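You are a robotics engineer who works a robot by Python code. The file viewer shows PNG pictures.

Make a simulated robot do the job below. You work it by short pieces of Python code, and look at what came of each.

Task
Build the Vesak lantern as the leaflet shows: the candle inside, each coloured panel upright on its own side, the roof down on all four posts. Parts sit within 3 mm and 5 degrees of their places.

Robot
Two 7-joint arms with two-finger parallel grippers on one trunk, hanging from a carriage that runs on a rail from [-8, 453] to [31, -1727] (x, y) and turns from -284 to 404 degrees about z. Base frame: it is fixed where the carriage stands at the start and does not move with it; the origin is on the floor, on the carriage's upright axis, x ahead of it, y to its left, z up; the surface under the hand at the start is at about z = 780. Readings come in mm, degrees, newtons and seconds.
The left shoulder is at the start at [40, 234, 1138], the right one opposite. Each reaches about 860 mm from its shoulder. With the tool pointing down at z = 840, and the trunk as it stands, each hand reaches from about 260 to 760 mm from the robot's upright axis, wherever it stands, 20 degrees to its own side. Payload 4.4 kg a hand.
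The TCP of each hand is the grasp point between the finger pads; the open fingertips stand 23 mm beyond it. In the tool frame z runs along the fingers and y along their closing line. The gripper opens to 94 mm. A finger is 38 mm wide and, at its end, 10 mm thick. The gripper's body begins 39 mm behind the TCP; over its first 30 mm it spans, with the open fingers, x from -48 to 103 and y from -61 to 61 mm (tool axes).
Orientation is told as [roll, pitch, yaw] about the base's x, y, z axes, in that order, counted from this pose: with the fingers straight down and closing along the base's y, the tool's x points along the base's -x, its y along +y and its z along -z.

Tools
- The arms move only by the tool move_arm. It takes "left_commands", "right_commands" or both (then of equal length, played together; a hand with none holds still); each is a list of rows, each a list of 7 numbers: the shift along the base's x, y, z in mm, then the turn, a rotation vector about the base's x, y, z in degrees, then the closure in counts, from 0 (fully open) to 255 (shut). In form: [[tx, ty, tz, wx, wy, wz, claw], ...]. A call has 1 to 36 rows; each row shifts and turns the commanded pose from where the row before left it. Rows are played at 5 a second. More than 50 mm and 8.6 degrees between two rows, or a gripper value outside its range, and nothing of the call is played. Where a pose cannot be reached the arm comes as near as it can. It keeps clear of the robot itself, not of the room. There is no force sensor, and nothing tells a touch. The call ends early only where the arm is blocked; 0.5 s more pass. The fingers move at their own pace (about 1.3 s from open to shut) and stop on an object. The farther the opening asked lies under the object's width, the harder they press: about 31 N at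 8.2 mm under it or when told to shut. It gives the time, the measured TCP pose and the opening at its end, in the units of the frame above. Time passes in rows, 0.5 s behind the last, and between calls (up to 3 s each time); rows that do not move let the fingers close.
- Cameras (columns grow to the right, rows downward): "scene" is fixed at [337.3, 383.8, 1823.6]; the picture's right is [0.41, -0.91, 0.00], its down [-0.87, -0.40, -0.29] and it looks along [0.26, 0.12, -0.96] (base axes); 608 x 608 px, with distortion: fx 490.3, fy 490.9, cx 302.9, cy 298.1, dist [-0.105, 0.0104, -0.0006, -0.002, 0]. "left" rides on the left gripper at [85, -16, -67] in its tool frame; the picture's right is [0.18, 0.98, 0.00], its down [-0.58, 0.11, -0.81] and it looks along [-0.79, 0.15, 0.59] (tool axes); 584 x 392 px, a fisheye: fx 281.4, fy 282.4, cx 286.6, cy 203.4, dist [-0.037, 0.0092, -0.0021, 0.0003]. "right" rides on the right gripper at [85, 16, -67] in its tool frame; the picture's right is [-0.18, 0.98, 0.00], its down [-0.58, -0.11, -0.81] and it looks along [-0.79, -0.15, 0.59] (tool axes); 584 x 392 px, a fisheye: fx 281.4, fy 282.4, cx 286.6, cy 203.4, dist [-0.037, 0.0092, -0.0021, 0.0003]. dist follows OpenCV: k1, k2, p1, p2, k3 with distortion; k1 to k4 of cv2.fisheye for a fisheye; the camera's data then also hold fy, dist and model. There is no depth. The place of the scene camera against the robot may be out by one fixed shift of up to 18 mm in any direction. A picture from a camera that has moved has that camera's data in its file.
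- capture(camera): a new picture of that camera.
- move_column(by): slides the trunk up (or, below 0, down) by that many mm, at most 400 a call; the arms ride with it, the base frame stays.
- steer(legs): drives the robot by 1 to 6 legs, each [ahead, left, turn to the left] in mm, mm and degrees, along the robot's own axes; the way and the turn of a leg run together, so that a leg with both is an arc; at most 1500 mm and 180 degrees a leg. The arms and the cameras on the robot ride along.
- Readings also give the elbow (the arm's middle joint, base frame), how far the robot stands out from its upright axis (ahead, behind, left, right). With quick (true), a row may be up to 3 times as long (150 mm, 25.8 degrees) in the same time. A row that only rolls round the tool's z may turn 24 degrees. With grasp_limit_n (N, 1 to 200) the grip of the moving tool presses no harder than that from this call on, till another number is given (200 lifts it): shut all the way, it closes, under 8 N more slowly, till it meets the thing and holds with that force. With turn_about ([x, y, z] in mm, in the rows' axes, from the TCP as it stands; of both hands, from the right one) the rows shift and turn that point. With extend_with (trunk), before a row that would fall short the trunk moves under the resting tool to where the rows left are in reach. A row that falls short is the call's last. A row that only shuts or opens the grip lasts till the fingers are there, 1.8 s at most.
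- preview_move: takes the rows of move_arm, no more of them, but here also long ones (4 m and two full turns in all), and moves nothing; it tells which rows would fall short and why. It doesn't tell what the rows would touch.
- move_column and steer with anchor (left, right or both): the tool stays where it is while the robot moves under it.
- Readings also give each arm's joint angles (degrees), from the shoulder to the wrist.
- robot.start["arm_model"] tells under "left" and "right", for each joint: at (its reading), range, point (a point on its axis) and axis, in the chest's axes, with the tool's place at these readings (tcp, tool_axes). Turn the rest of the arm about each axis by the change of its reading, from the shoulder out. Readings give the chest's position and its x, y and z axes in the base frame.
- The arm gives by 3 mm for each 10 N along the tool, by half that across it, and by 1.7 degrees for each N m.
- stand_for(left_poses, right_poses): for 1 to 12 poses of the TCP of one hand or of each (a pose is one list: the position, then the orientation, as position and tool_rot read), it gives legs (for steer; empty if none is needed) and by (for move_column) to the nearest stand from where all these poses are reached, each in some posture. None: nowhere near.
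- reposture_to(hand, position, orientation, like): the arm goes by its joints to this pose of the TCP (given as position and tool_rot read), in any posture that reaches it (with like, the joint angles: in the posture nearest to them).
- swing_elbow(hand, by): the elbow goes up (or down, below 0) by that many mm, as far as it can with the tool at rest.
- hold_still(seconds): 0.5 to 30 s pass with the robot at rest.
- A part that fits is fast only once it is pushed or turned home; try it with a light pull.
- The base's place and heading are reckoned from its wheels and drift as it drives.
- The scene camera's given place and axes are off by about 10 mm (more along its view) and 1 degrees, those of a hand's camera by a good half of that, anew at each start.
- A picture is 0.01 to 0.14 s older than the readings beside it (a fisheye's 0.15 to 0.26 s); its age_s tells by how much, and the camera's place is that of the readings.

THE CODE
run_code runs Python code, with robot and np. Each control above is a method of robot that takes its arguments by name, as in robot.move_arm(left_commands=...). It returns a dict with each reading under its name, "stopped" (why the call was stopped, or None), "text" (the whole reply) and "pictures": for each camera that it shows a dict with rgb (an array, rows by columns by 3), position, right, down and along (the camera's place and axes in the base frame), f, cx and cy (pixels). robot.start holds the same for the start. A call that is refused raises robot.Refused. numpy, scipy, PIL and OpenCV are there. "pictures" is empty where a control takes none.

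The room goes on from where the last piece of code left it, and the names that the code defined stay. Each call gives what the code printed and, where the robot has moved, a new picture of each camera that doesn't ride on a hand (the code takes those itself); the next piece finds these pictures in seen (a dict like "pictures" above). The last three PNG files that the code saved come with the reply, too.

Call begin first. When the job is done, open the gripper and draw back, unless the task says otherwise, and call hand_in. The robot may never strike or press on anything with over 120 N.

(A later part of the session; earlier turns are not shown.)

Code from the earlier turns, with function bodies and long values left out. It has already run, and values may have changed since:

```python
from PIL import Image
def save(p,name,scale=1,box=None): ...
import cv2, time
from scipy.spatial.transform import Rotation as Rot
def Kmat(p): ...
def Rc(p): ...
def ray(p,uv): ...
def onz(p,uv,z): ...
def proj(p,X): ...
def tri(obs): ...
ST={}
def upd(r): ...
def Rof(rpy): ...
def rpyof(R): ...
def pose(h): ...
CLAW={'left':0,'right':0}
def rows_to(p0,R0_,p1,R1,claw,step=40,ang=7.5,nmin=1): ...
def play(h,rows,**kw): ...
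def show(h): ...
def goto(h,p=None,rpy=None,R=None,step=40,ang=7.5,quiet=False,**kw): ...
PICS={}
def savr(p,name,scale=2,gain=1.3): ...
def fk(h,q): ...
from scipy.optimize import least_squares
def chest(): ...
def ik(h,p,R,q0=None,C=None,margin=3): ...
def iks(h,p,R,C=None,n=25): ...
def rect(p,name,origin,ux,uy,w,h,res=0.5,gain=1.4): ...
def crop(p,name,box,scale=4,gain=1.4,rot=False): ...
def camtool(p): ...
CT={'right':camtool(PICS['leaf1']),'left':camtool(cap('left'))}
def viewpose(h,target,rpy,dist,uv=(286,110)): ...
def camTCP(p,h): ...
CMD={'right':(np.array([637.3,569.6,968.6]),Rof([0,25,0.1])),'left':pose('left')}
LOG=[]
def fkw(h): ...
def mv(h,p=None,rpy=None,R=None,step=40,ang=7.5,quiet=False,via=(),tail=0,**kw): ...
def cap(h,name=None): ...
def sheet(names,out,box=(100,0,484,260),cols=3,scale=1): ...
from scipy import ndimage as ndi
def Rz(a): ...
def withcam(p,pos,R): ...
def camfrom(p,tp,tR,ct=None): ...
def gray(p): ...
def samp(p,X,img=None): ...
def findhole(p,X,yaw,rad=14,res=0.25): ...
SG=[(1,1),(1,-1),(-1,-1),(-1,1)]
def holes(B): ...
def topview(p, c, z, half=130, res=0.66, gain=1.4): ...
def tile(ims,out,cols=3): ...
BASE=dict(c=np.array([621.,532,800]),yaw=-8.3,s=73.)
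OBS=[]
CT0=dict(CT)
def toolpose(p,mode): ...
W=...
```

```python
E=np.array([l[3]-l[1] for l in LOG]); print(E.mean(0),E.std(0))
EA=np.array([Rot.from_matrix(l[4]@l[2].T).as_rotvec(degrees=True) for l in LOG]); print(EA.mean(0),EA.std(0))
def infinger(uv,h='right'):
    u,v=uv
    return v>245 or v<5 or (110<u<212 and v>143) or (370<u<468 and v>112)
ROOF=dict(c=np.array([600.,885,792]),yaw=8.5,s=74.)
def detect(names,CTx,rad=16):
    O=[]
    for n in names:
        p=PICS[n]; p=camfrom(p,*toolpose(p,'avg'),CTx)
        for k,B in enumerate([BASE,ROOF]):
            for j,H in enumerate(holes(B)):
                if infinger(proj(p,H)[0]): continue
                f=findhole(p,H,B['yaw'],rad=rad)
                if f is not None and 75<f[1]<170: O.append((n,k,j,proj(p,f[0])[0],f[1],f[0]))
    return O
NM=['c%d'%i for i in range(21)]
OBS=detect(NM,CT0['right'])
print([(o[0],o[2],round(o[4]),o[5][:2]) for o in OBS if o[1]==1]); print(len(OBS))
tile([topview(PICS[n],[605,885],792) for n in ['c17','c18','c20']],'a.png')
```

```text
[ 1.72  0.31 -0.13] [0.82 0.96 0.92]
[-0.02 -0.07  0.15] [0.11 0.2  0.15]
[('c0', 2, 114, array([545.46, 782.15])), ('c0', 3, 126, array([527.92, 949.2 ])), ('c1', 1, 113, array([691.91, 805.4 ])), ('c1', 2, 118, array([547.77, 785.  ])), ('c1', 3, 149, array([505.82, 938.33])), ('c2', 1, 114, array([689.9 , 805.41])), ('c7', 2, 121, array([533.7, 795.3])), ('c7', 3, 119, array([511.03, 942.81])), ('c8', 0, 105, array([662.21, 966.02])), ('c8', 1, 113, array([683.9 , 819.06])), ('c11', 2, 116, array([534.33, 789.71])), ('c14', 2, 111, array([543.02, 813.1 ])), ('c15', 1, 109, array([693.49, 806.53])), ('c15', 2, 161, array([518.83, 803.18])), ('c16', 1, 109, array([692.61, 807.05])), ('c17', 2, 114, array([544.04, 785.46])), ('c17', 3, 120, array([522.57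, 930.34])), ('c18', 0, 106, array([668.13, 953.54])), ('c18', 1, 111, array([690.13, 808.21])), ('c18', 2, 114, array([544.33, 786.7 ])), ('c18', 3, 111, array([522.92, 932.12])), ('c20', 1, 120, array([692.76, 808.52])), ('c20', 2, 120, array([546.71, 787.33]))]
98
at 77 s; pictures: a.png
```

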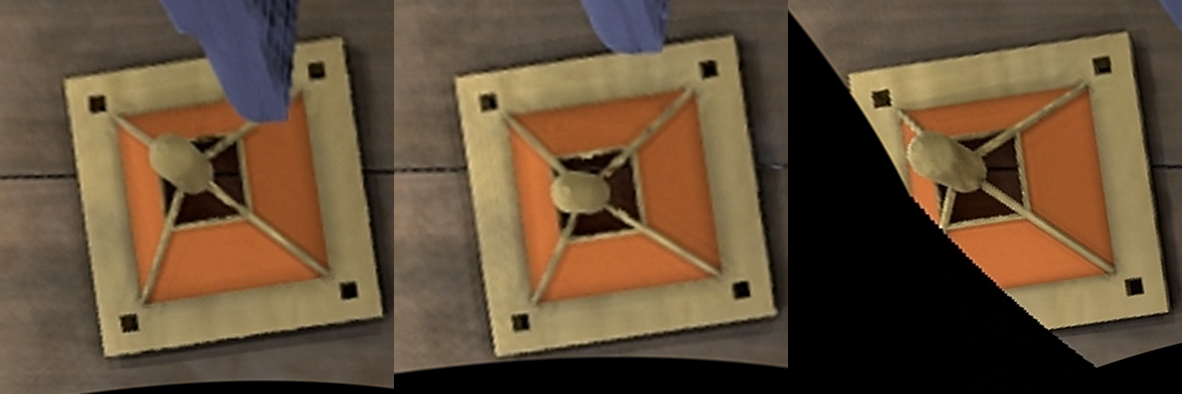

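```python
OFF=E.mean(0); OFFR=Rot.from_rotvec(EA.mean(0),degrees=True).as_matrix()
CMD['right']=(CMD['right'][0]+OFF,OFFR@CMD['right'][1])
for n in NM: PICS[n]['cmd']=(PICS[n]['cmd'][0]+OFF,OFFR@PICS[n]['cmd'][1])
ROOF=dict(c=np.array([606.,871,792]),yaw=8.3,s=73.)
def fit(OBS,mode,loss='soft_l1'):
    TP={n:toolpose(PICS[n],mode) for n in set(o[0] for o in OBS)}
    def un(x):
        ct=(CT0['right'][0]+x[:3],Rot.from_rotvec(x[3:6],degrees=True).as_matrix()@CT0['right'][1])
        return ct,dict(c=x[6:9],yaw=x[9],s=x[10]),dict(c=x[11:14],yaw=x[14],s=x[10])
    def f(x):
        ct,B,Rf=un(x); H=[holes(B),holes(Rf)]; C={n:camfrom(PICS[n],*TP[n],ct) for n in TP}
        return np.concatenate([proj(C[o[0]],H[o[1]][o[2]])[0]-o[3] for o in OBS])
    o=least_squares(f,np.r_[np.zeros(6),BASE['c'],BASE['yaw'],73,ROOF['c'],ROOF['yaw']],loss=loss)
    print(mode,o.x,'rms',np.sqrt(np.mean(o.fun**2)).round(2),'med',np.median(abs(o.fun)).round(2)); return un(o.x),o.fun.reshape(-1,2)
OBS=detect(NM,CT0['right'])
(ct,BASE,ROOF),res=fit(OBS,'avg')
OBS=detect(NM,ct,rad=11)
(ct,BASE,ROOF),res=fit(OBS,'avg')
OBS=[o for o,r_ in zip(OBS,res) if np.linalg.norm(r_)<3]; print(len(OBS))
for m in ['cmd','read','fk','cam','avg']: fit(OBS,m,'linear')
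```

```text
avg [  8.68   3.45  -5.07  -0.35  -0.2   -0.45 620.96 534.1  801.77  -8.12  74.67 601.31 879.64 794.15   8.59] rms 1.39 med 0.4
avg [  8.95   3.26  -5.42  -0.34  -0.18  -0.54 620.97 534.08 801.7   -8.04  74.76 600.91 880.07 793.77   8.8 ] rms 0.51 med 0.37
103
cmd [  8.37   3.25  -3.24  -0.17  -0.32  -0.5  620.85 533.68 801.11  -8.    74.46 600.91 878.96 792.66   8.94] rms 0.85 med 0.56
read [  9.17   3.52  -4.06  -0.38  -0.29  -0.31 620.4  534.32 801.39  -8.29  74.63 601.97 879.97 793.04   8.63] rms 0.6 med 0.43
fk [  8.42   4.17  -2.63  -0.29  -0.27  -0.17 620.16 534.25 800.48  -8.31  74.49 601.67 879.12 792.16   8.6 ] rms 0.65 med 0.45
cam [  8.54   2.79  -6.49  -0.3   -0.08  -0.81 621.56 533.79 801.85  -7.75  74.84 599.64 879.9  794.33   9.03] rms 0.61 med 0.44
avg [  8.82   3.16  -5.22  -0.34  -0.18  -0.56 620.98 534.06 801.62  -8.02  74.73 600.81 879.89 793.67   8.83] rms 0.51 med 0.38
at 77 s; pictures: none, as the robot has not moved
```

```python
_tp=toolpose
def toolpose(p,mode='best'):
    if mode!='best': return _tp(p,mode)
    a=[_tp(p,m) for m in ['read','cam','cmd','fk']]; w=np.array([.33,.33,.14,.2])
    return sum(wi*x[0] for wi,x in zip(w,a)),Rot.from_matrix([x[1] for x in a]).mean(w).as_matrix()
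(ct,BASE,ROOF),res=fit(OBS,'best','linear')
CT['right']=ct
def C(n):
    p=PICS[n] if isinstance(n,str) else n
    return camfrom(p,*toolpose(p))
mv('right',[620,560,1020],[0,0,-60],quiet=True)
mv('right',[600,500,985],[0,-10,-90],tail=2); p=cap('right','p0'); crop(p,'a.png',(100,0,484,280),3,1.3,True)
mv('right',[680,490,960],[0,-10,-90],tail=2); p=cap('right','p1'); crop(p,'b.png',(100,0,484,280),3,1.3,True)
mv('right',[680,490,1030],[0,10,-90],quiet=True)
mv('right',[600,385,1025],[0,28,-90],tail=2); p=cap('right','p2'); crop(p,'c.png',(100,0,484,280),3,1.3,True)
```

```text
best [  8.64   3.37  -4.36  -0.31  -0.22  -0.47 620.8  534.05 801.31  -8.08  74.63 601.01 879.55 793.21   8.8 ] rms 0.48 med 0.31
right cmd [600. 500. 985.] [ -0. -10. -90.] err [-0.7 -0.1 -1.1] [0.1  0.39 0.03] fkerr [-0.1  -0.7  -1.36] gap 94.0 elbz 1154.6
right cmd [680. 490. 960.] [ -0. -10. -90.] err [-0.7 -1.3  0.2] [0.2  0.39 0.03] fkerr [ 0.9  -0.19 -0.17] gap 94.0 elbz 1151.9
right cmd [ 600.  385. 1025.] [  0.  28. -90.] err [ 0.5 -0.3  2.3] [ 0.2  -0.18  0.01] fkerr [-0.36 -0.89  0.73] gap 94.0 elbz 1053.9
at 85 s; pictures: scene, a.png, b.png, c.png
```

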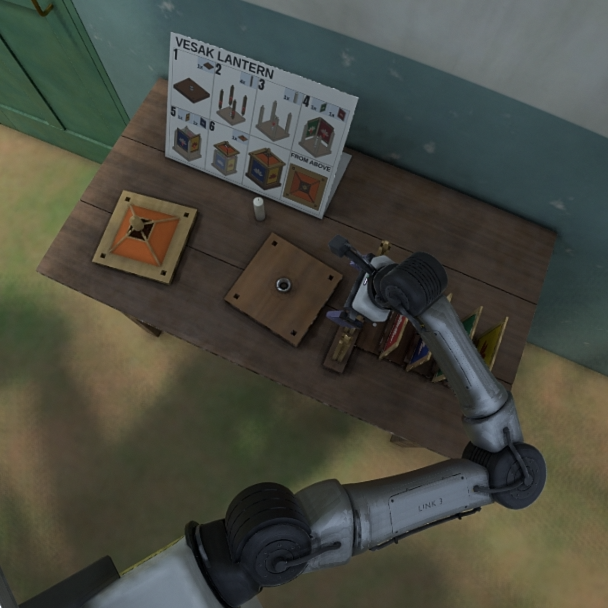

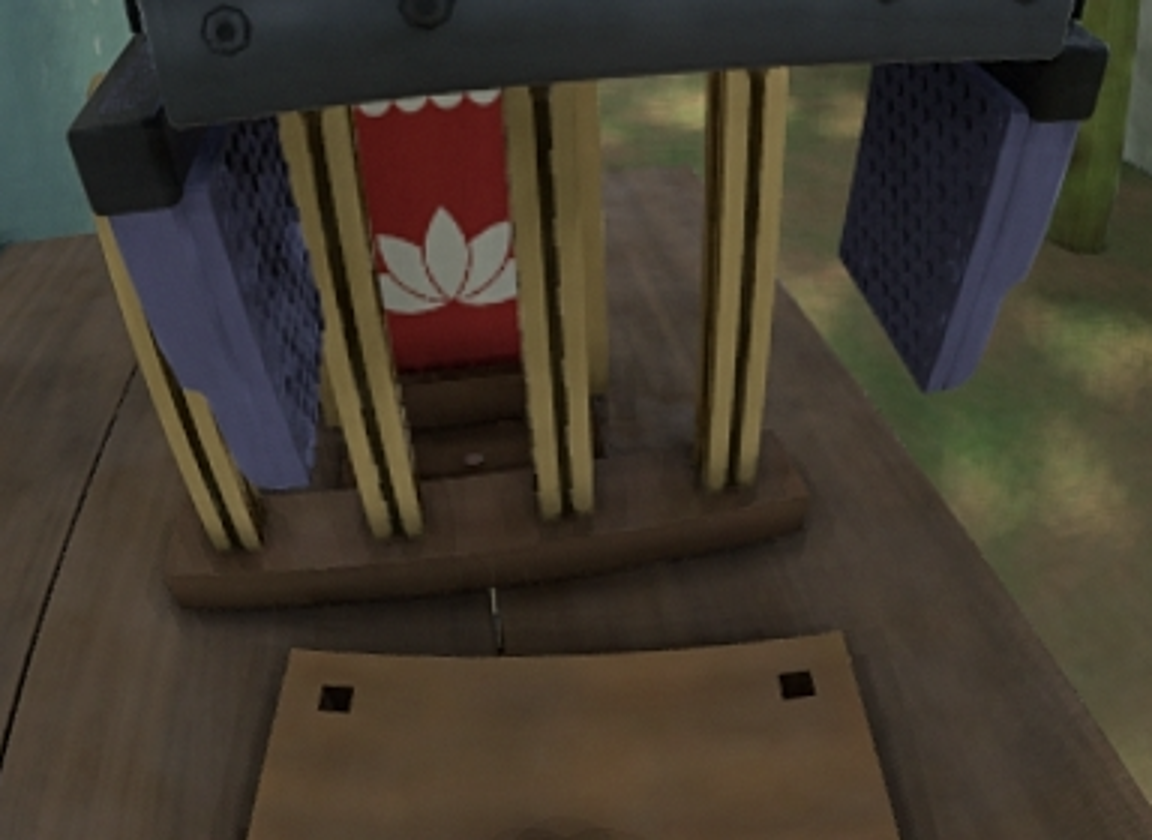

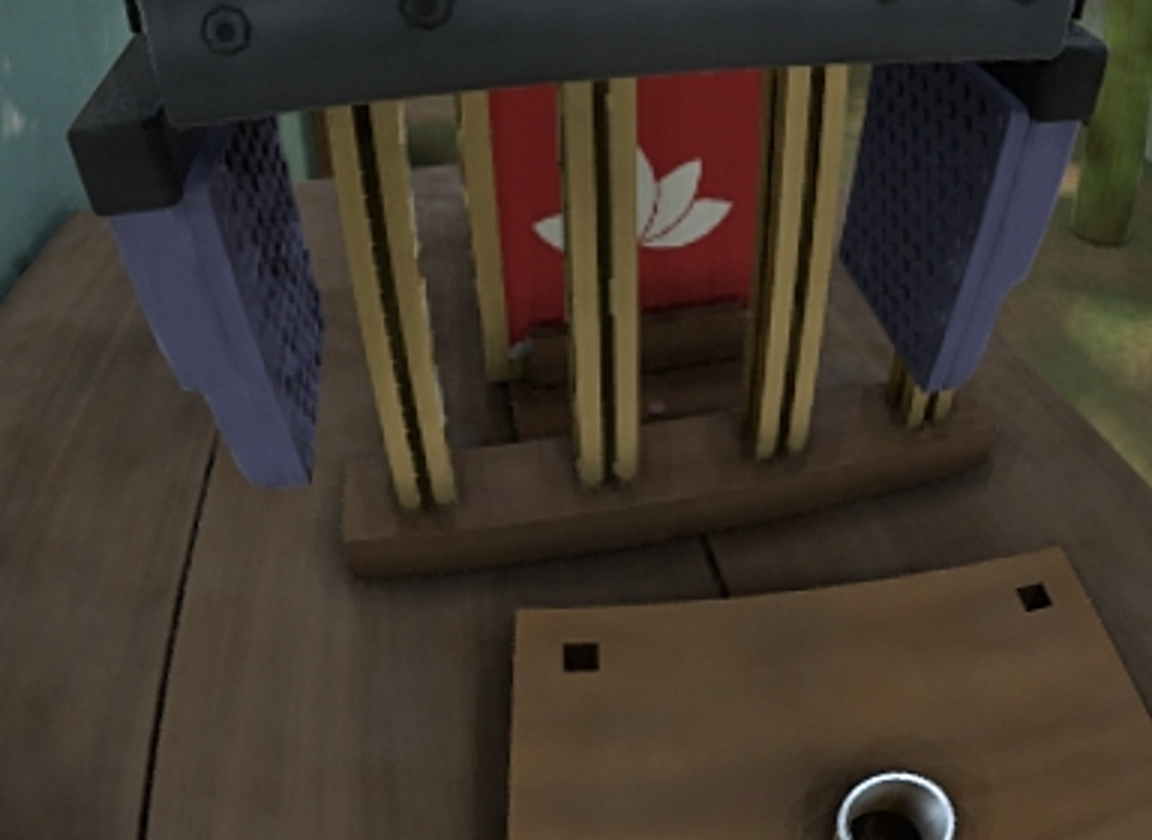

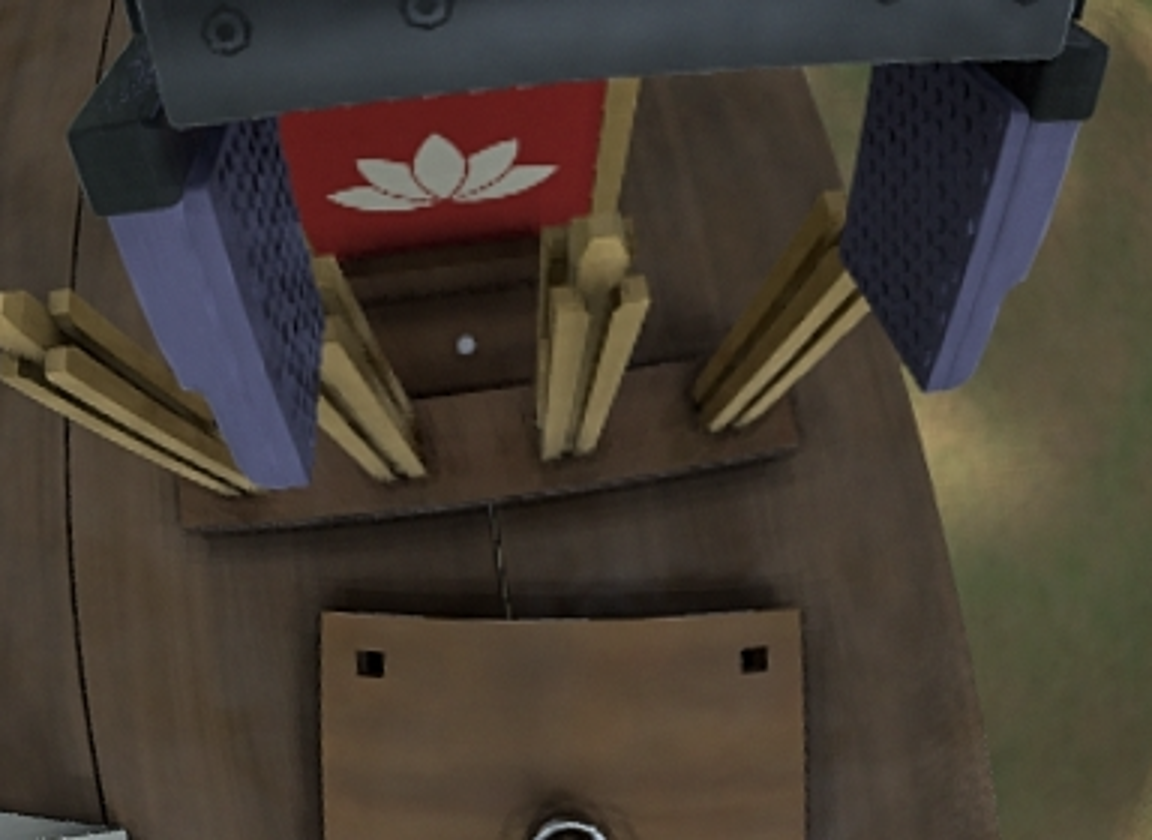

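```python
mv('right',[600,480,1040],[0,5,-90],quiet=True)
mv('right',[585,470,1010],[0,-22,-90],tail=2); cap('right','p3')
mv('right',[700,470,1010],[0,-22,-90],tail=2); cap('right','p4')
mv('right',[640,560,980],[0,-25,-90],tail=2); cap('right','p5')
def vview(p,y,x0=780,x1=480,z0=1000,z1=770,res=0.4):
    return rect(p,None,[x0,y,z0],[-1,0,0],[0,0,-1],x0-x1,z0-z1,res,1.4)
tile([vview(C(n),380,res=0.5) for n in ['p3','p4','p5','p1']],'a.png',2)
```

```text
right cmd [ 585.  470. 1010.] [  0. -22. -90.] err [-0.5  0.1  0.5] [-0.1  -0.09 -0.06] fkerr [ 0.19 -1.38 -0.47] gap 94.0 elbz 1152.5
right cmd [ 700.  470. 1010.] [  0. -22. -90.] err [ 1.4 -0.7  0.4] [ 0.1   0.09 -0.04] fkerr [ 1.52 -1.66  0.91] gap 94.0 elbz 1159.8
right cmd [640. 560. 980.] [  0. -25. -90.] err [-0.6  1.   1.2] [ 0.4 -0.  -0.1] fkerr [-1.11  1.2   0.87] gap 94.0 elbz 1173.3
at 90 s; pictures: scene, a.png
```

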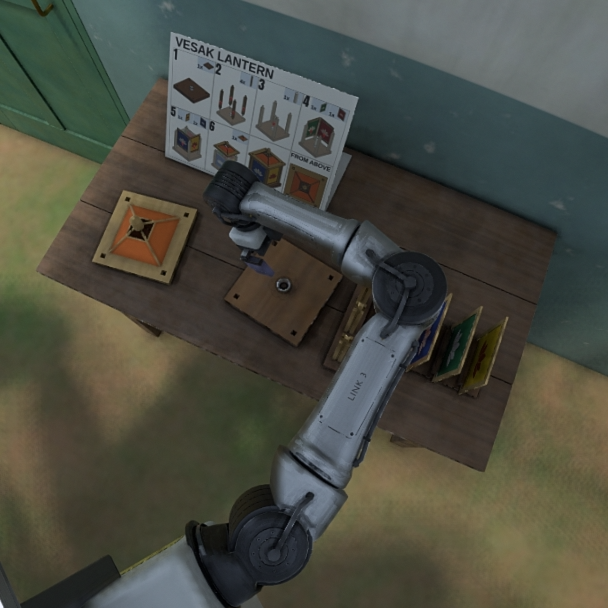

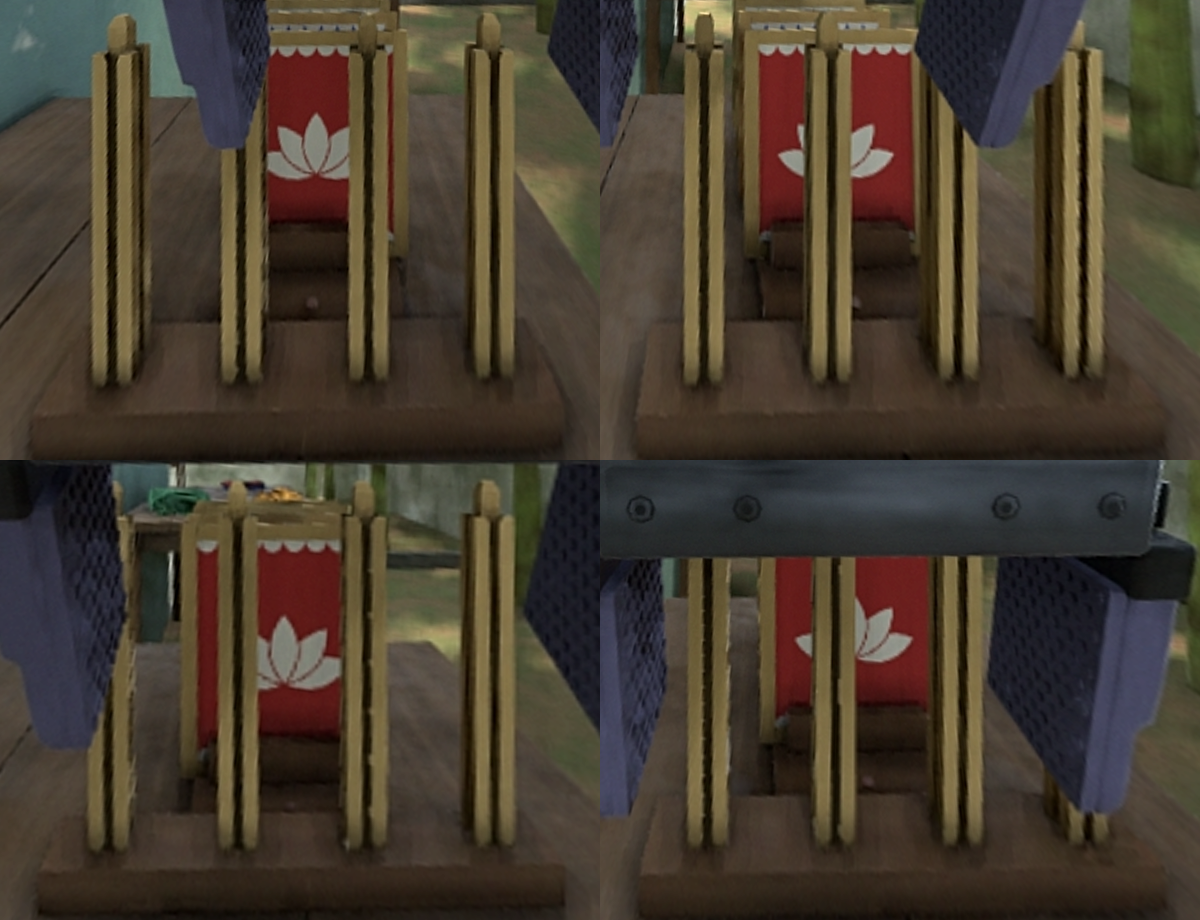

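```python
def chan(p,w=(0.3,0.6,0.1)):
    return np.asarray(p['rgb']).astype(np.float32)@np.array(w,np.float32)
def edgepts(p,A,B,bright=None,n=6,r=2.5,img=None,mask=True,ming=3):
    """measure edge A-B in picture p; bright: 3D direction toward the brighter side. returns (t, uv, normal, strength)"""
    img=chan(p) if img is None else img; A=np.array(A,float);B=np.array(B,float); out=[]
    s=np.arange(-r-1,r+1.01,0.25)
    for k in range(n):
        ts=(k+np.linspace(0,1,9))/n; X=A+ts[:,None]*(B-A); uv=proj(p,X)
        if mask and any((mask if callable(mask) else infinger)(u) for u in uv[[0,4,8]]): continue
        d=uv[-1]-uv[0]; d/=np.linalg.norm(d)+1e-9; nn=np.array([-d[1],d[0]])
        if bright is not None and (proj(p,X[4]+np.array(bright)*0.5)[0]-uv[4])@nn<0: nn=-nn
        P=uv[:,None,:]+s[None,:,None]*nn
        g=ndi.map_coordinates(img,[P[...,1],P[...,0]],order=1,mode='nearest').mean(0)
        dg=ndi.gaussian_filter1d(g,2.0,order=1)*4
        if bright is None: dg=abs(dg)
        i=4+np.argmax(dg[4:-4])
        if i in(4,len(s)-5) or dg[i]<ming: continue
        a,b,c=dg[i-1:i+2]; o=s[i]+0.25*0.5*(a-c)/(a-2*b+c)
        out.append((ts[4],uv[4]+o*nn,nn,dg[i]))
    return out
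def fitedges(model,x0,cams,free=None,rs=(3,2,1.5),prior=None,verbose=True,**kw):
    """model(x,cam)-> list of (A,B,bright,n)"""
    x=np.array(x0,float); free=list(range(len(x))) if free is None else list(free)
    for r in rs:
        M=[]
        for ci,c in enumerate(cams):
            img=chan(c)
            for ei,e in enumerate(model(x,c)):
                if e is None: continue
                for t,uv,nn,g in edgepts(c,e[0],e[1],e[2],e[3],r,img,**kw): M.append((ci,ei,t,uv,nn))
        ci_=np.array([m[0] for m in M]); UV=np.array([m[3] for m in M]); NN=np.array([m[4] for m in M])
        def f(z):
            xx=x.copy(); xx[free]=z; res=np.zeros(len(M))
            for ci,c in enumerate(cams):
                E_=model(xx,c); idx=np.where(ci_==ci)[0]
                if len(idx)==0: continue
                X=np.array([np.array(E_[M[i][1]][0])*(1-M[i][2])+np.array(E_[M[i][1]][1])*M[i][2] for i in idx])
                res[idx]=((proj(c,X)-UV[idx])*NN[idx]).sum(1)
            if prior is not None: res=np.r_[res,((xx-np.array(x0))/np.array(prior))[free]*0.3]
            return res
        o=least_squares(f,x[free],loss='soft_l1',f_scale=0.3); x[free]=o.x
    if verbose: print('fit',x,'n',len(M),'mad',np.median(abs(o.fun[:len(M)])).round(2))
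    return x,M
def overlay(c,segs,box=None,scale=5,pts=(),rot=True,gain=1.4,size=None):
    allp=np.vstack([proj(c,np.linspace(s_[0],s_[1],12)) for s_ in segs if s_ is not None]) if len(segs) else None
    if box is None:
        lo=allp.min(0)-12;hi=allp.max(0)+12; box=(int(lo[0]),int(lo[1]),int(hi[0]),int(hi[1]))
    im=np.array(crop(c,None,box,scale,gain)).copy(); T=lambda u:((np.array(u)-box[:2]+0.5)*scale-0.5)
    for s_ in segs:
        if s_ is None: continue
        u=T(proj(c,np.linspace(s_[0],s_[1],12))); cv2.polylines(im,[np.round(u*16).astype(np.int32)],False,(0,255,255),1,cv2.LINE_AA,4)
    for u in pts: cv2.circle(im,tuple(np.round(T(u)*16).astype(int)),24,(255,0,0),-1,cv2.LINE_AA,4)
    return im[::-1,::-1].copy() if rot else im
def hcat(ims,out):
    H=max(i.shape[0] for i in ims); S=np.zeros((H,sum(i.shape[1]+4 for i in ims),3),np.uint8); x=0
    for i in ims: S[:i.shape[0],x:x+i.shape[1]]=i; x+=i.shape[1]+4
    Image.fromarray(S).save(out)
tile([vview(C(n),373,res=0.5) for n in ['p3','p4','p5','p1']],'a.png',2)
hcat([vview(C('p3'),373,565,505,1000,940,0.1),vview(C('p4'),373,760,700,1000,940,0.1)],'b.png')
```

```text
at 90 s; pictures: a.png, b.png
```

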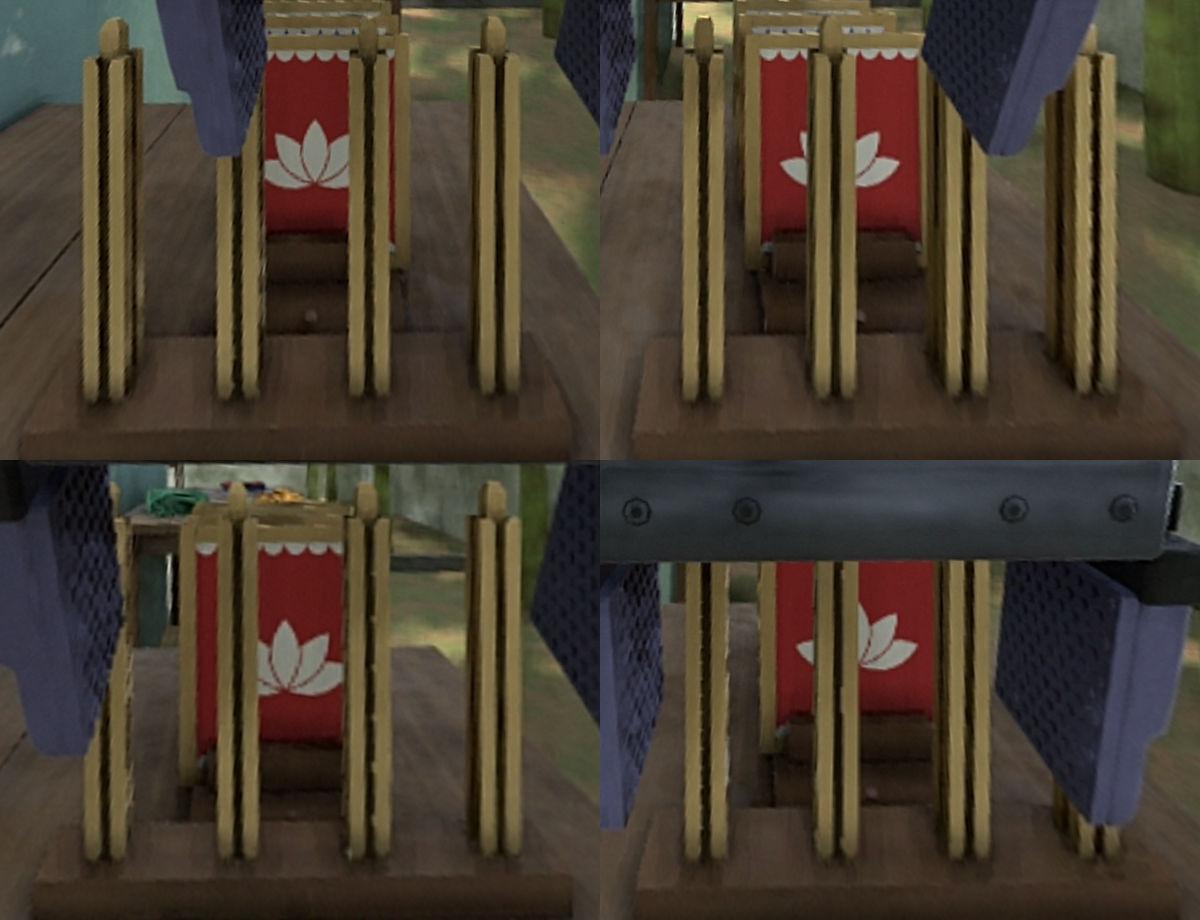

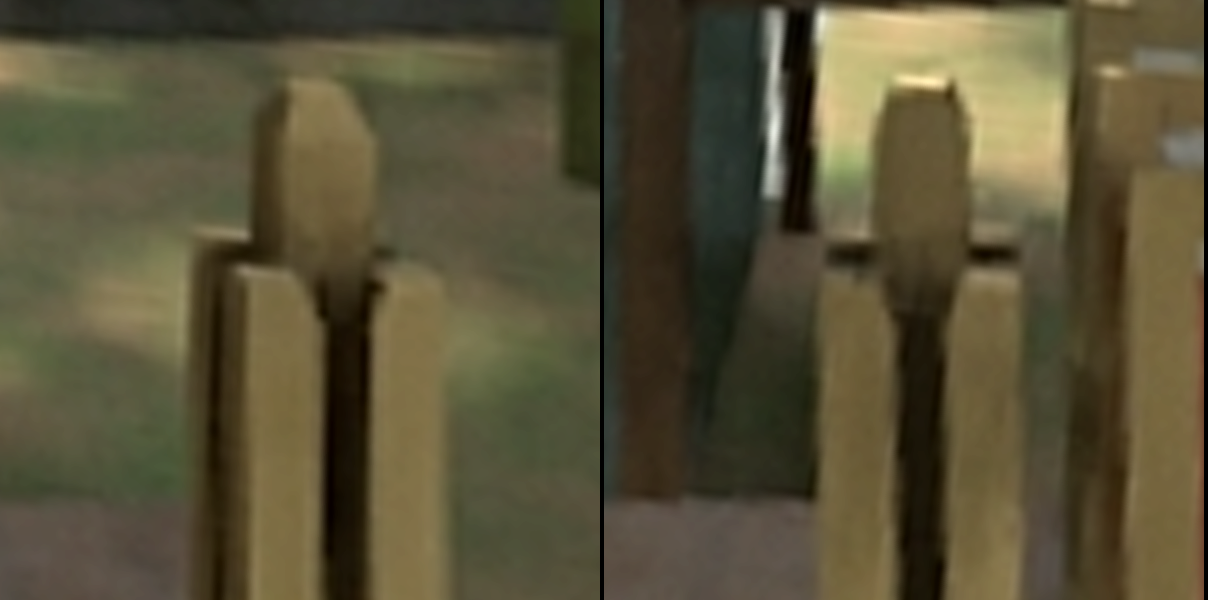

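```python
def post_edges(P,R,c,w=10.,g=2.6,z0=8,z1=160,n=8,sil=True):
    """P: centre of bottom shoulder, R: axes. groove edges on faces turned to the camera + silhouette edges"""
    E_=[]; v=R.T@(np.array(c['position'])-P)
    for k in range(4):
        nrm=Rz(90*k)[:,0]; t=Rz(90*k)[:,1]
        facing=(v@nrm-w)/np.hypot(v[0],v[1])
        for sg in(1,-1):
            if facing>0.6:
                a=nrm*w+t*g*sg; E_.append((P+R@(a+[0,0,z0]),P+R@(a+[0,0,z1]),R@t*sg,n))
            else: E_.append(None)
        # silhouette at corner nrm+t
        f1=v@nrm-w>0; f2=v@t-w>0
        if sil and f1!=f2:
            a=(nrm+t)*w; E_.append((P+R@(a+[0,0,z0]),P+R@(a+[0,0,z1]),None,n))
        else: E_.append(None)
    return E_
def Rtilt(x): return Rot.from_euler('xyz',x,degrees=True).as_matrix()
RACK=[]
cams=[C(n) for n in ['p0','p1','p3','p4','p5','p2','c15','c12','c13']]
for X in [728.3,661.5,594.7,529.5]:
    vis={id(c):[e is not None for e in post_edges(np.array([X,363,801.]),np.eye(3),c,sil=False)] for c in cams}
    def model(x,c):
        P=np.array([x[0],x[1],801.]);R=Rtilt([x[2],x[3],0]); E_=[]
        if not any(vis[id(c)][3:5]): return []
        for sg in(1,-1):
            a=np.array([x[4]*sg,10,0]); E_.append((P+R@(a+[0,0,8]),P+R@(a+[0,0,160]),R[:,0]*sg,8))
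        return E_
    x,M=fitedges(model,[X,363,0,0,2.6],cams); RACK.append(x)
```

```text
fit [727.74 364.17   0.8    0.22   2.47] n 45 mad 0.5
fit [661.49 363.87   0.19   0.14   2.29] n 90 mad 0.37
fit [595.58 362.86  -1.05   0.21   2.35] n 94 mad 0.2
fit [530.37 363.66   0.09   0.03   2.44] n 72 mad 0.13
at 90 s; pictures: none, as the robot has not moved
```

```python
def sq_edges(c0,R,h,bright_in=True,n=6,trim=0.0):
    E_=[]
    for k in range(4):
        nr=R@Rz(90*k)[:,0]; t=R@Rz(90*k)[:,1]
        E_.append((c0+nr*h-t*(h-trim),c0+nr*h+t*(h-trim),(-nr if bright_in else nr),n))
    return E_
def base_model(x,c,skip=()):
    c0=np.array(x[:3]);R=Rz(x[3]); E_=sq_edges(c0,R,x[5],True,8,4)
    for j,(a,b) in enumerate(SG):
        E_+=sq_edges(c0+R@[a*x[4],b*x[4],0],R,x[6],False,1,2) if j not in skip else [None]*4
    return E_
xb,M=fitedges(base_model,[*BASE['c'],BASE['yaw'],BASE['s'],94,5.2],[C(n) for n in NM])
print('cup',tri([(C('c0'),(258,100.5)),(C('c2'),(254,113)),(C('c13'),(261,157.5)),(C('c15'),(267,142))]))
for P,rpy in [([400,640,860],[0,-25,-20]),([380,560,860],[0,-25,0]),([420,700,900],[0,-20,-35])]:
    print(ik('left',P,Rof(rpy)))
```

```text
fit [620.77 534.07 801.38  -8.08  74.58  94.44   5.2 ] n 865 mad 0.28
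cup (array([620.86, 533.07, 816.53]), [array([-1.4,  0.9]), array([ 0.7, -0.6]), array([-0.7, -0.1]), array([0.8, 0.2])])
(array([ 73.29,  -6.77, -94.64,  91.52,  62.77, -65.11,  25.75]), np.float64(0.00019972679272184737), array([  78.32,  864.07, 1027.57]))
(array([ 71.38, -15.25, -97.83,  97.11,  50.33, -76.53,  60.27]), np.float64(0.0002782300188459915), array([ 112.13,  818.83, 1019.01]))
(array([ 78.33,  -6.14, -89.9 ,  81.06,  79.73, -69.58,  -4.07]), np.float64(0.00027047807036179825), array([  80.34,  874.07, 1061.25]))
at 90 s; pictures: none, as the robot has not moved
```

```python
BASE=dict(c=xb[:3].copy(),yaw=xb[3],s=xb[4]); XB=xb.copy()
CLAW['right']=120
mv('right',[680,450,1050],[0,0,-45],quiet=True)
mv('right',[727.8,363.8,1030],[0,0,0],tail=2)
CMD['left']=pose('left')
mv('left',[300,720,1000],[0,-15,0])
mv('left',[400,620,865],[0,-25,-10],tail=2)
p=cap('left','l0'); crop(p,'a.png',(0,0,584,280),2,1.2,True)
p=cap('right','g0'); crop(p,'b.png',(100,0,484,280),3,1.3,True)
```

```text
right cmd [ 727.8  363.8 1030. ] [0. 0. 0.] err [ 0.4  1.2 -2.9] [-0.2  0.1 -0.2] fkerr [-0.3   1.05 -2.35] gap 49.4 elbz 1125.2
left cmd [ 300.  720. 1000.] [  0. -15.   0.] err [2.2 1.3 0.2] [-0.1   0.   -0.23] fkerr [2.09 2.19 0.43] gap 94.1 elbz 1136.8
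left cmd [400. 620. 865.] [  0. -25. -10.] err [ 0.9  0.6 -0.3] [-0.09  0.02  0.06] fkerr [ 1.26 -0.49 -1.24] gap 94.1 elbz 1044.9
at 98 s; pictures: scene, a.png, b.png
```

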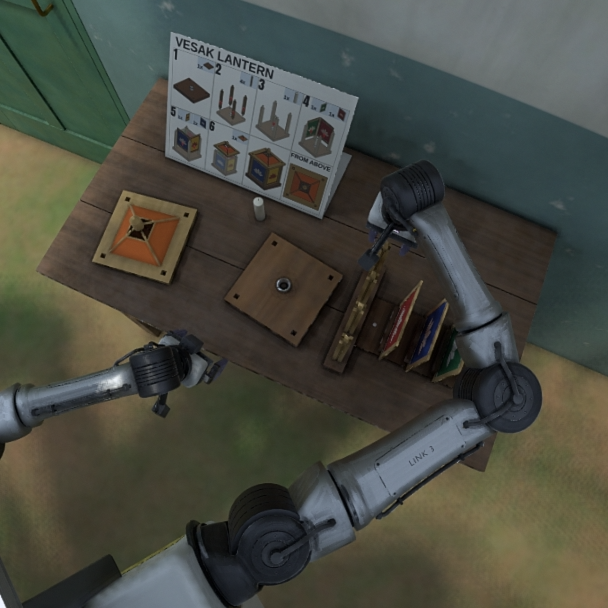

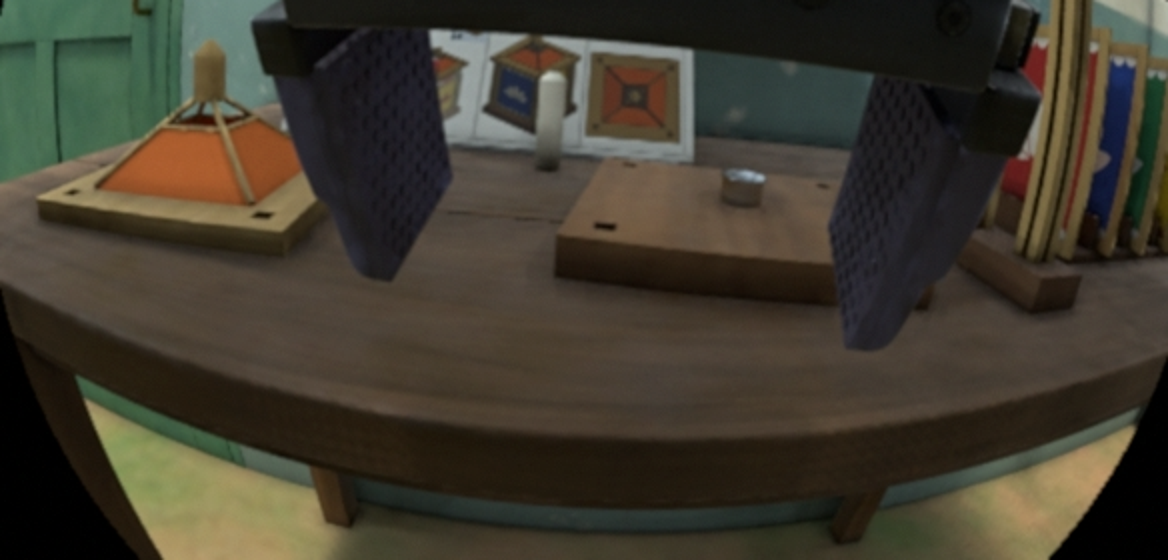

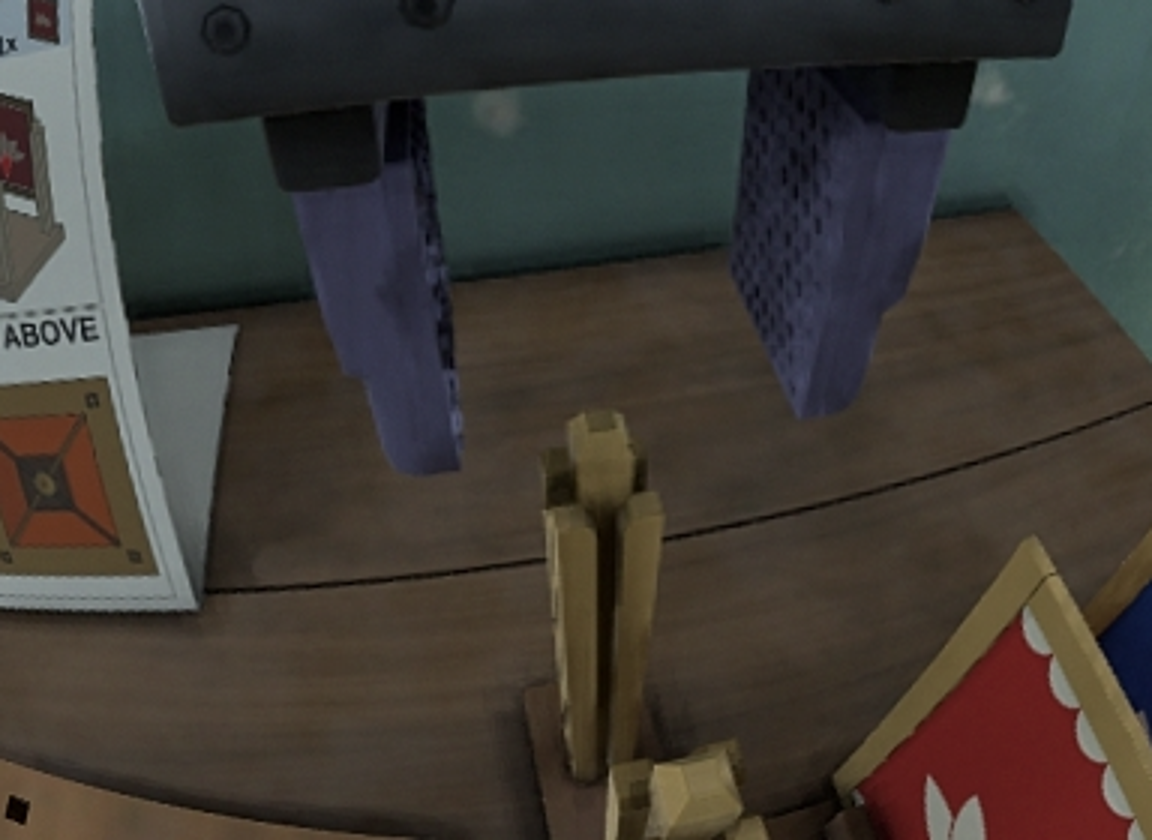

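```python
def finger_segs(p):
    tp,tR=toolpose(p); g=p['gap']/2; S=[]
    for sg in(1,-1):
        pts=[(19,g*sg,-20),(19,g*sg,23),(-19,g*sg,23),(-19,g*sg,-20)]
        for a,b in zip(pts,pts[1:]): S.append((tp+tR@a,tp+tR@b))
        S.append((tp+tR@(19,g*sg,23),tp+tR@(19,(g+10)*sg,23)))
    return S
def box_segs(P,R,hx,hy,z0,z1):
    c=[np.array([a*hx,b*hy,0.]) for a,b in SG]; S=[]
    for i in range(4):
        a,b=c[i],c[(i+1)%4]
        S+=[(P+R@(a+[0,0,z0]),P+R@(a+[0,0,z1])),(P+R@(a+[0,0,z0]),P+R@(b+[0,0,z0])),(P+R@(a+[0,0,z1]),P+R@(b+[0,0,z1]))]
    return S
def post_segs(P,R,peg=False):
    S=box_segs(P,R,10,10,0,171.5)+box_segs(P,R,4.65,4.65,171.5,184)+box_segs(P,R,2.5,2.5,189.9,190)
    if peg: S+=box_segs(P,R,4.65,4.65,-12,0)+box_segs(P,R,2.5,2.5,-18,-17.9)
    return S
p=PICS['g0']; c=C(p)
hcat([overlay(c,finger_segs(p)+post_segs(np.array([727.8,363.8,801]),np.eye(3)),scale=5)],'a.png')
```

```text
at 98 s; pictures: a.png
```

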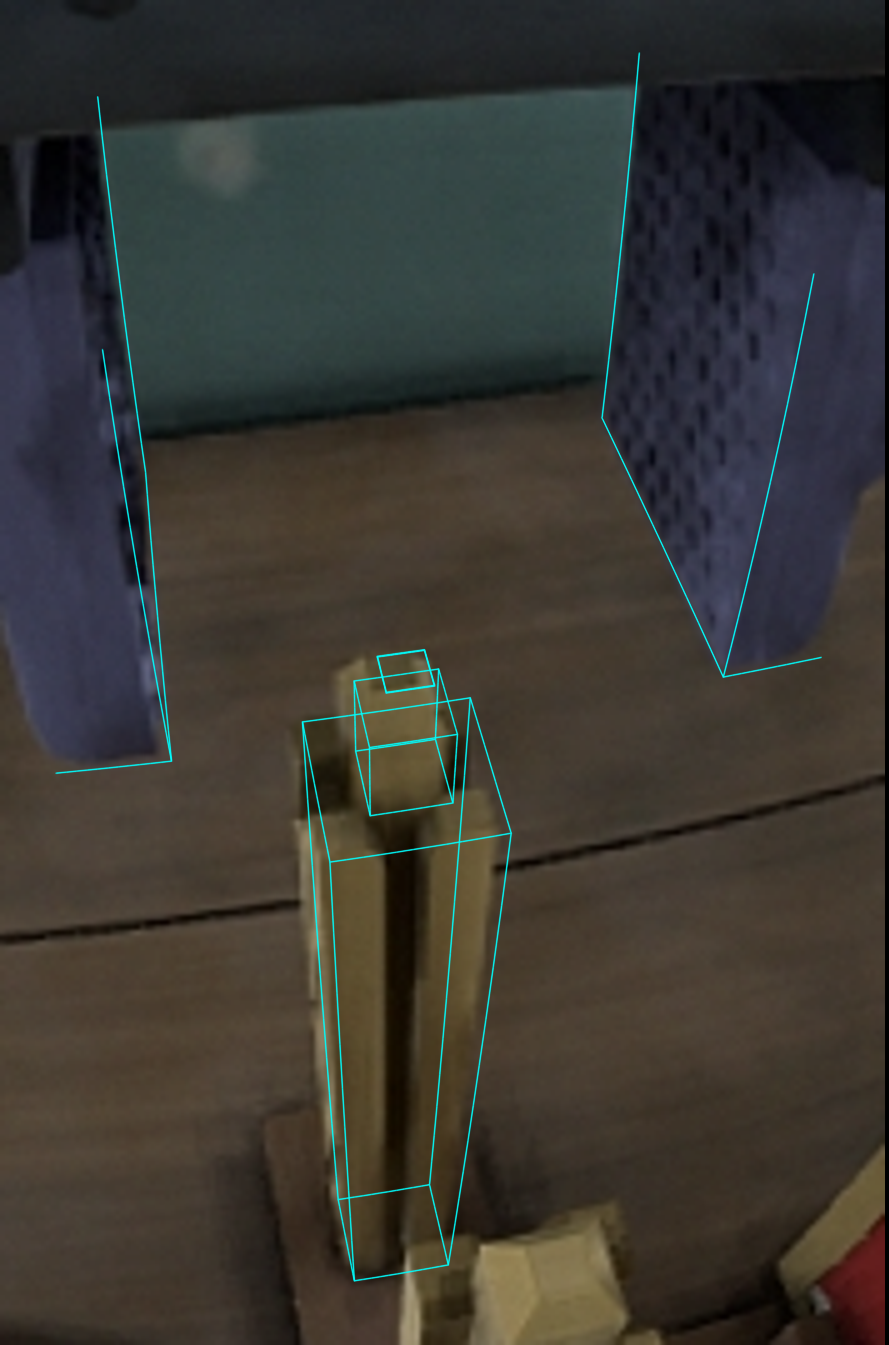

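```python
mv('right',[727.8,364.3,962],[0,0,0],step=20,tail=2)
p=cap('right','g1'); c=C(p); print(toolpose(p)[0],rpyof(toolpose(p)[1]))
hcat([overlay(c,finger_segs(p)+post_segs(np.array([727.8,364.8,801]),np.eye(3)),box=(190,20,400,260),scale=5)],'a.png')
```

```text
right cmd [727.8 364.3 962. ] [0. 0. 0.] err [-0.6  0.  -1.2] [-0.2  0.2 -0.3] fkerr [-1.25  0.67 -2.61] gap 49.4 elbz 1118.3
[727.23 364.64 960.52] [-0.18  0.16 -0.23]
at 99 s; pictures: scene, a.png
```

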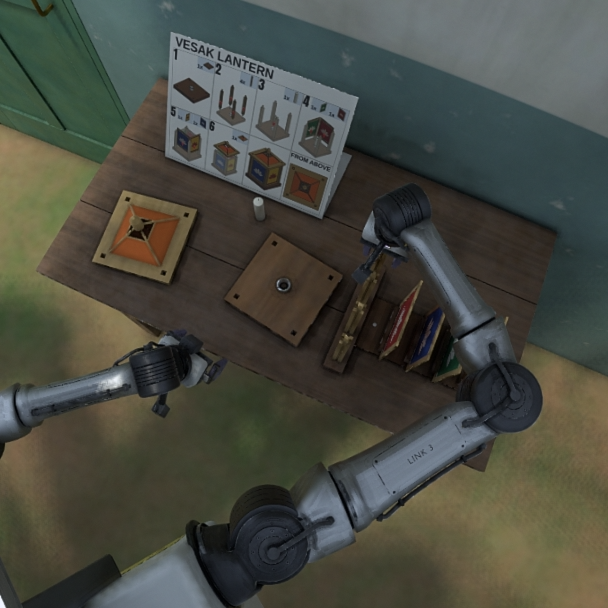

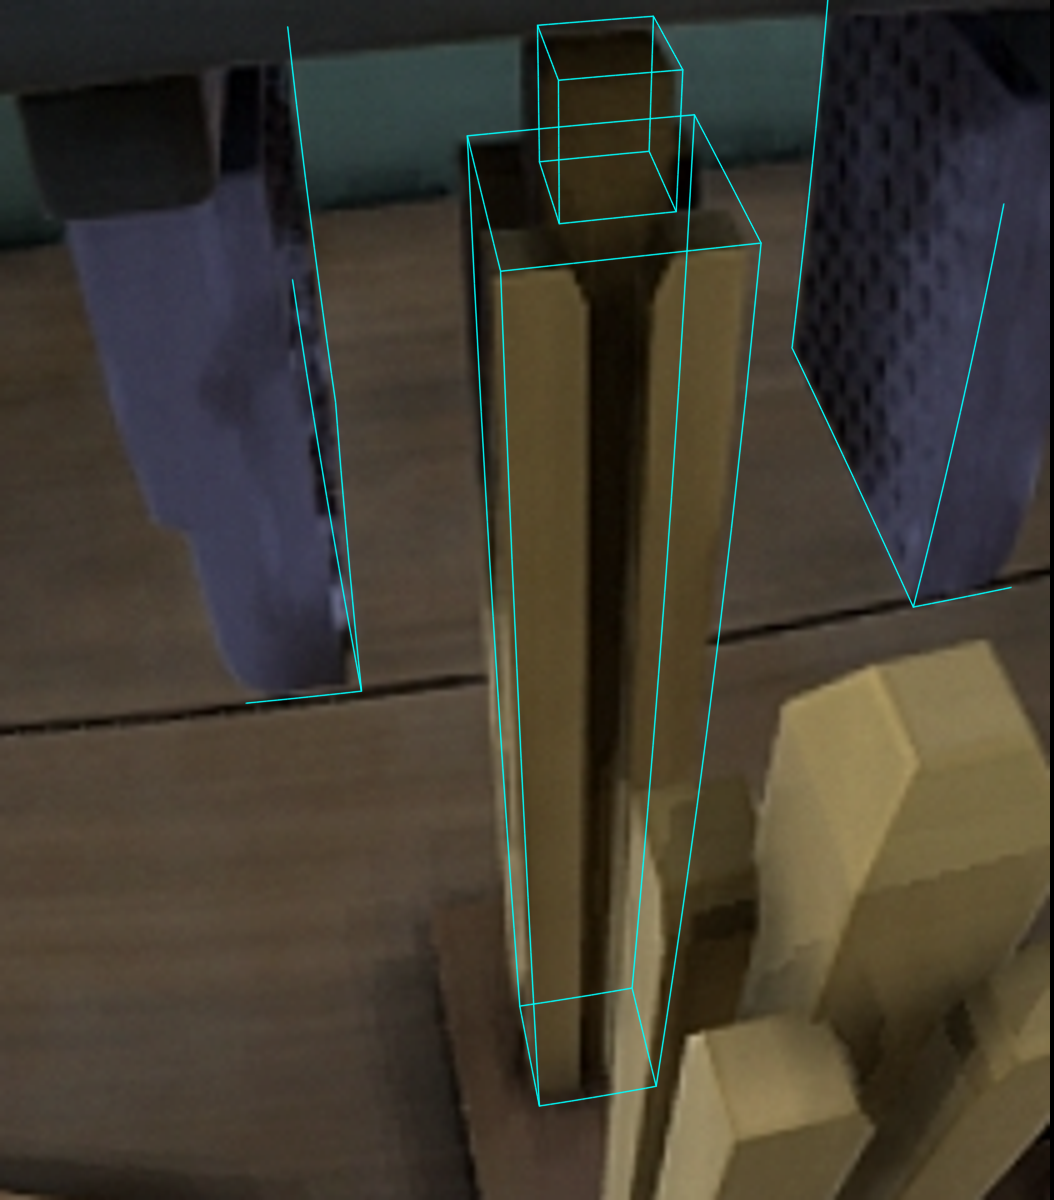

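```python
def grip(h,v,n=1,**kw):
    CLAW[h]=v; r=play(h,[[0,0,0,0,0,0,v]]*n,**kw); print('gap',ST[h+'_finger_gap'],'err',pose(h)[0]-CMD[h][0],'fkerr',fkw(h)[0]-CMD[h][0]); return r
def rel(h,d,**kw): return mv(h,CMD[h][0]+np.array(d,float),**kw)
rel('right',[0,0.4,0],quiet=True)
grip('right',255,3)
cap('right','g2'); cap('left','l1')
rel('right',[0,0,8],step=4,tail=2)
cap('right','g3'); cap('left','l2')
hcat([np.array(crop(PICS[n],None,(230,20,340,260),4,1.4,True)) for n in ['g2','g3']],'a.png')
hcat([np.array(crop(PICS[n],None,(30,100,140,280),4,1.4,True)) for n in ['l1','l2']],'b.png')
```

```text
gap 19.4 err [-0.7 -0.4 -0.9] fkerr [-1.37  0.27 -2.61]
right cmd [727.8 364.7 970. ] [0. 0. 0.] err [-1.7 -0.1 -1.5] [-0.2  0.2 -0.2] fkerr [-1.31  0.03 -2.33] gap 19.4 elbz 1121.8
at 102 s; pictures: scene, a.png, b.png
```

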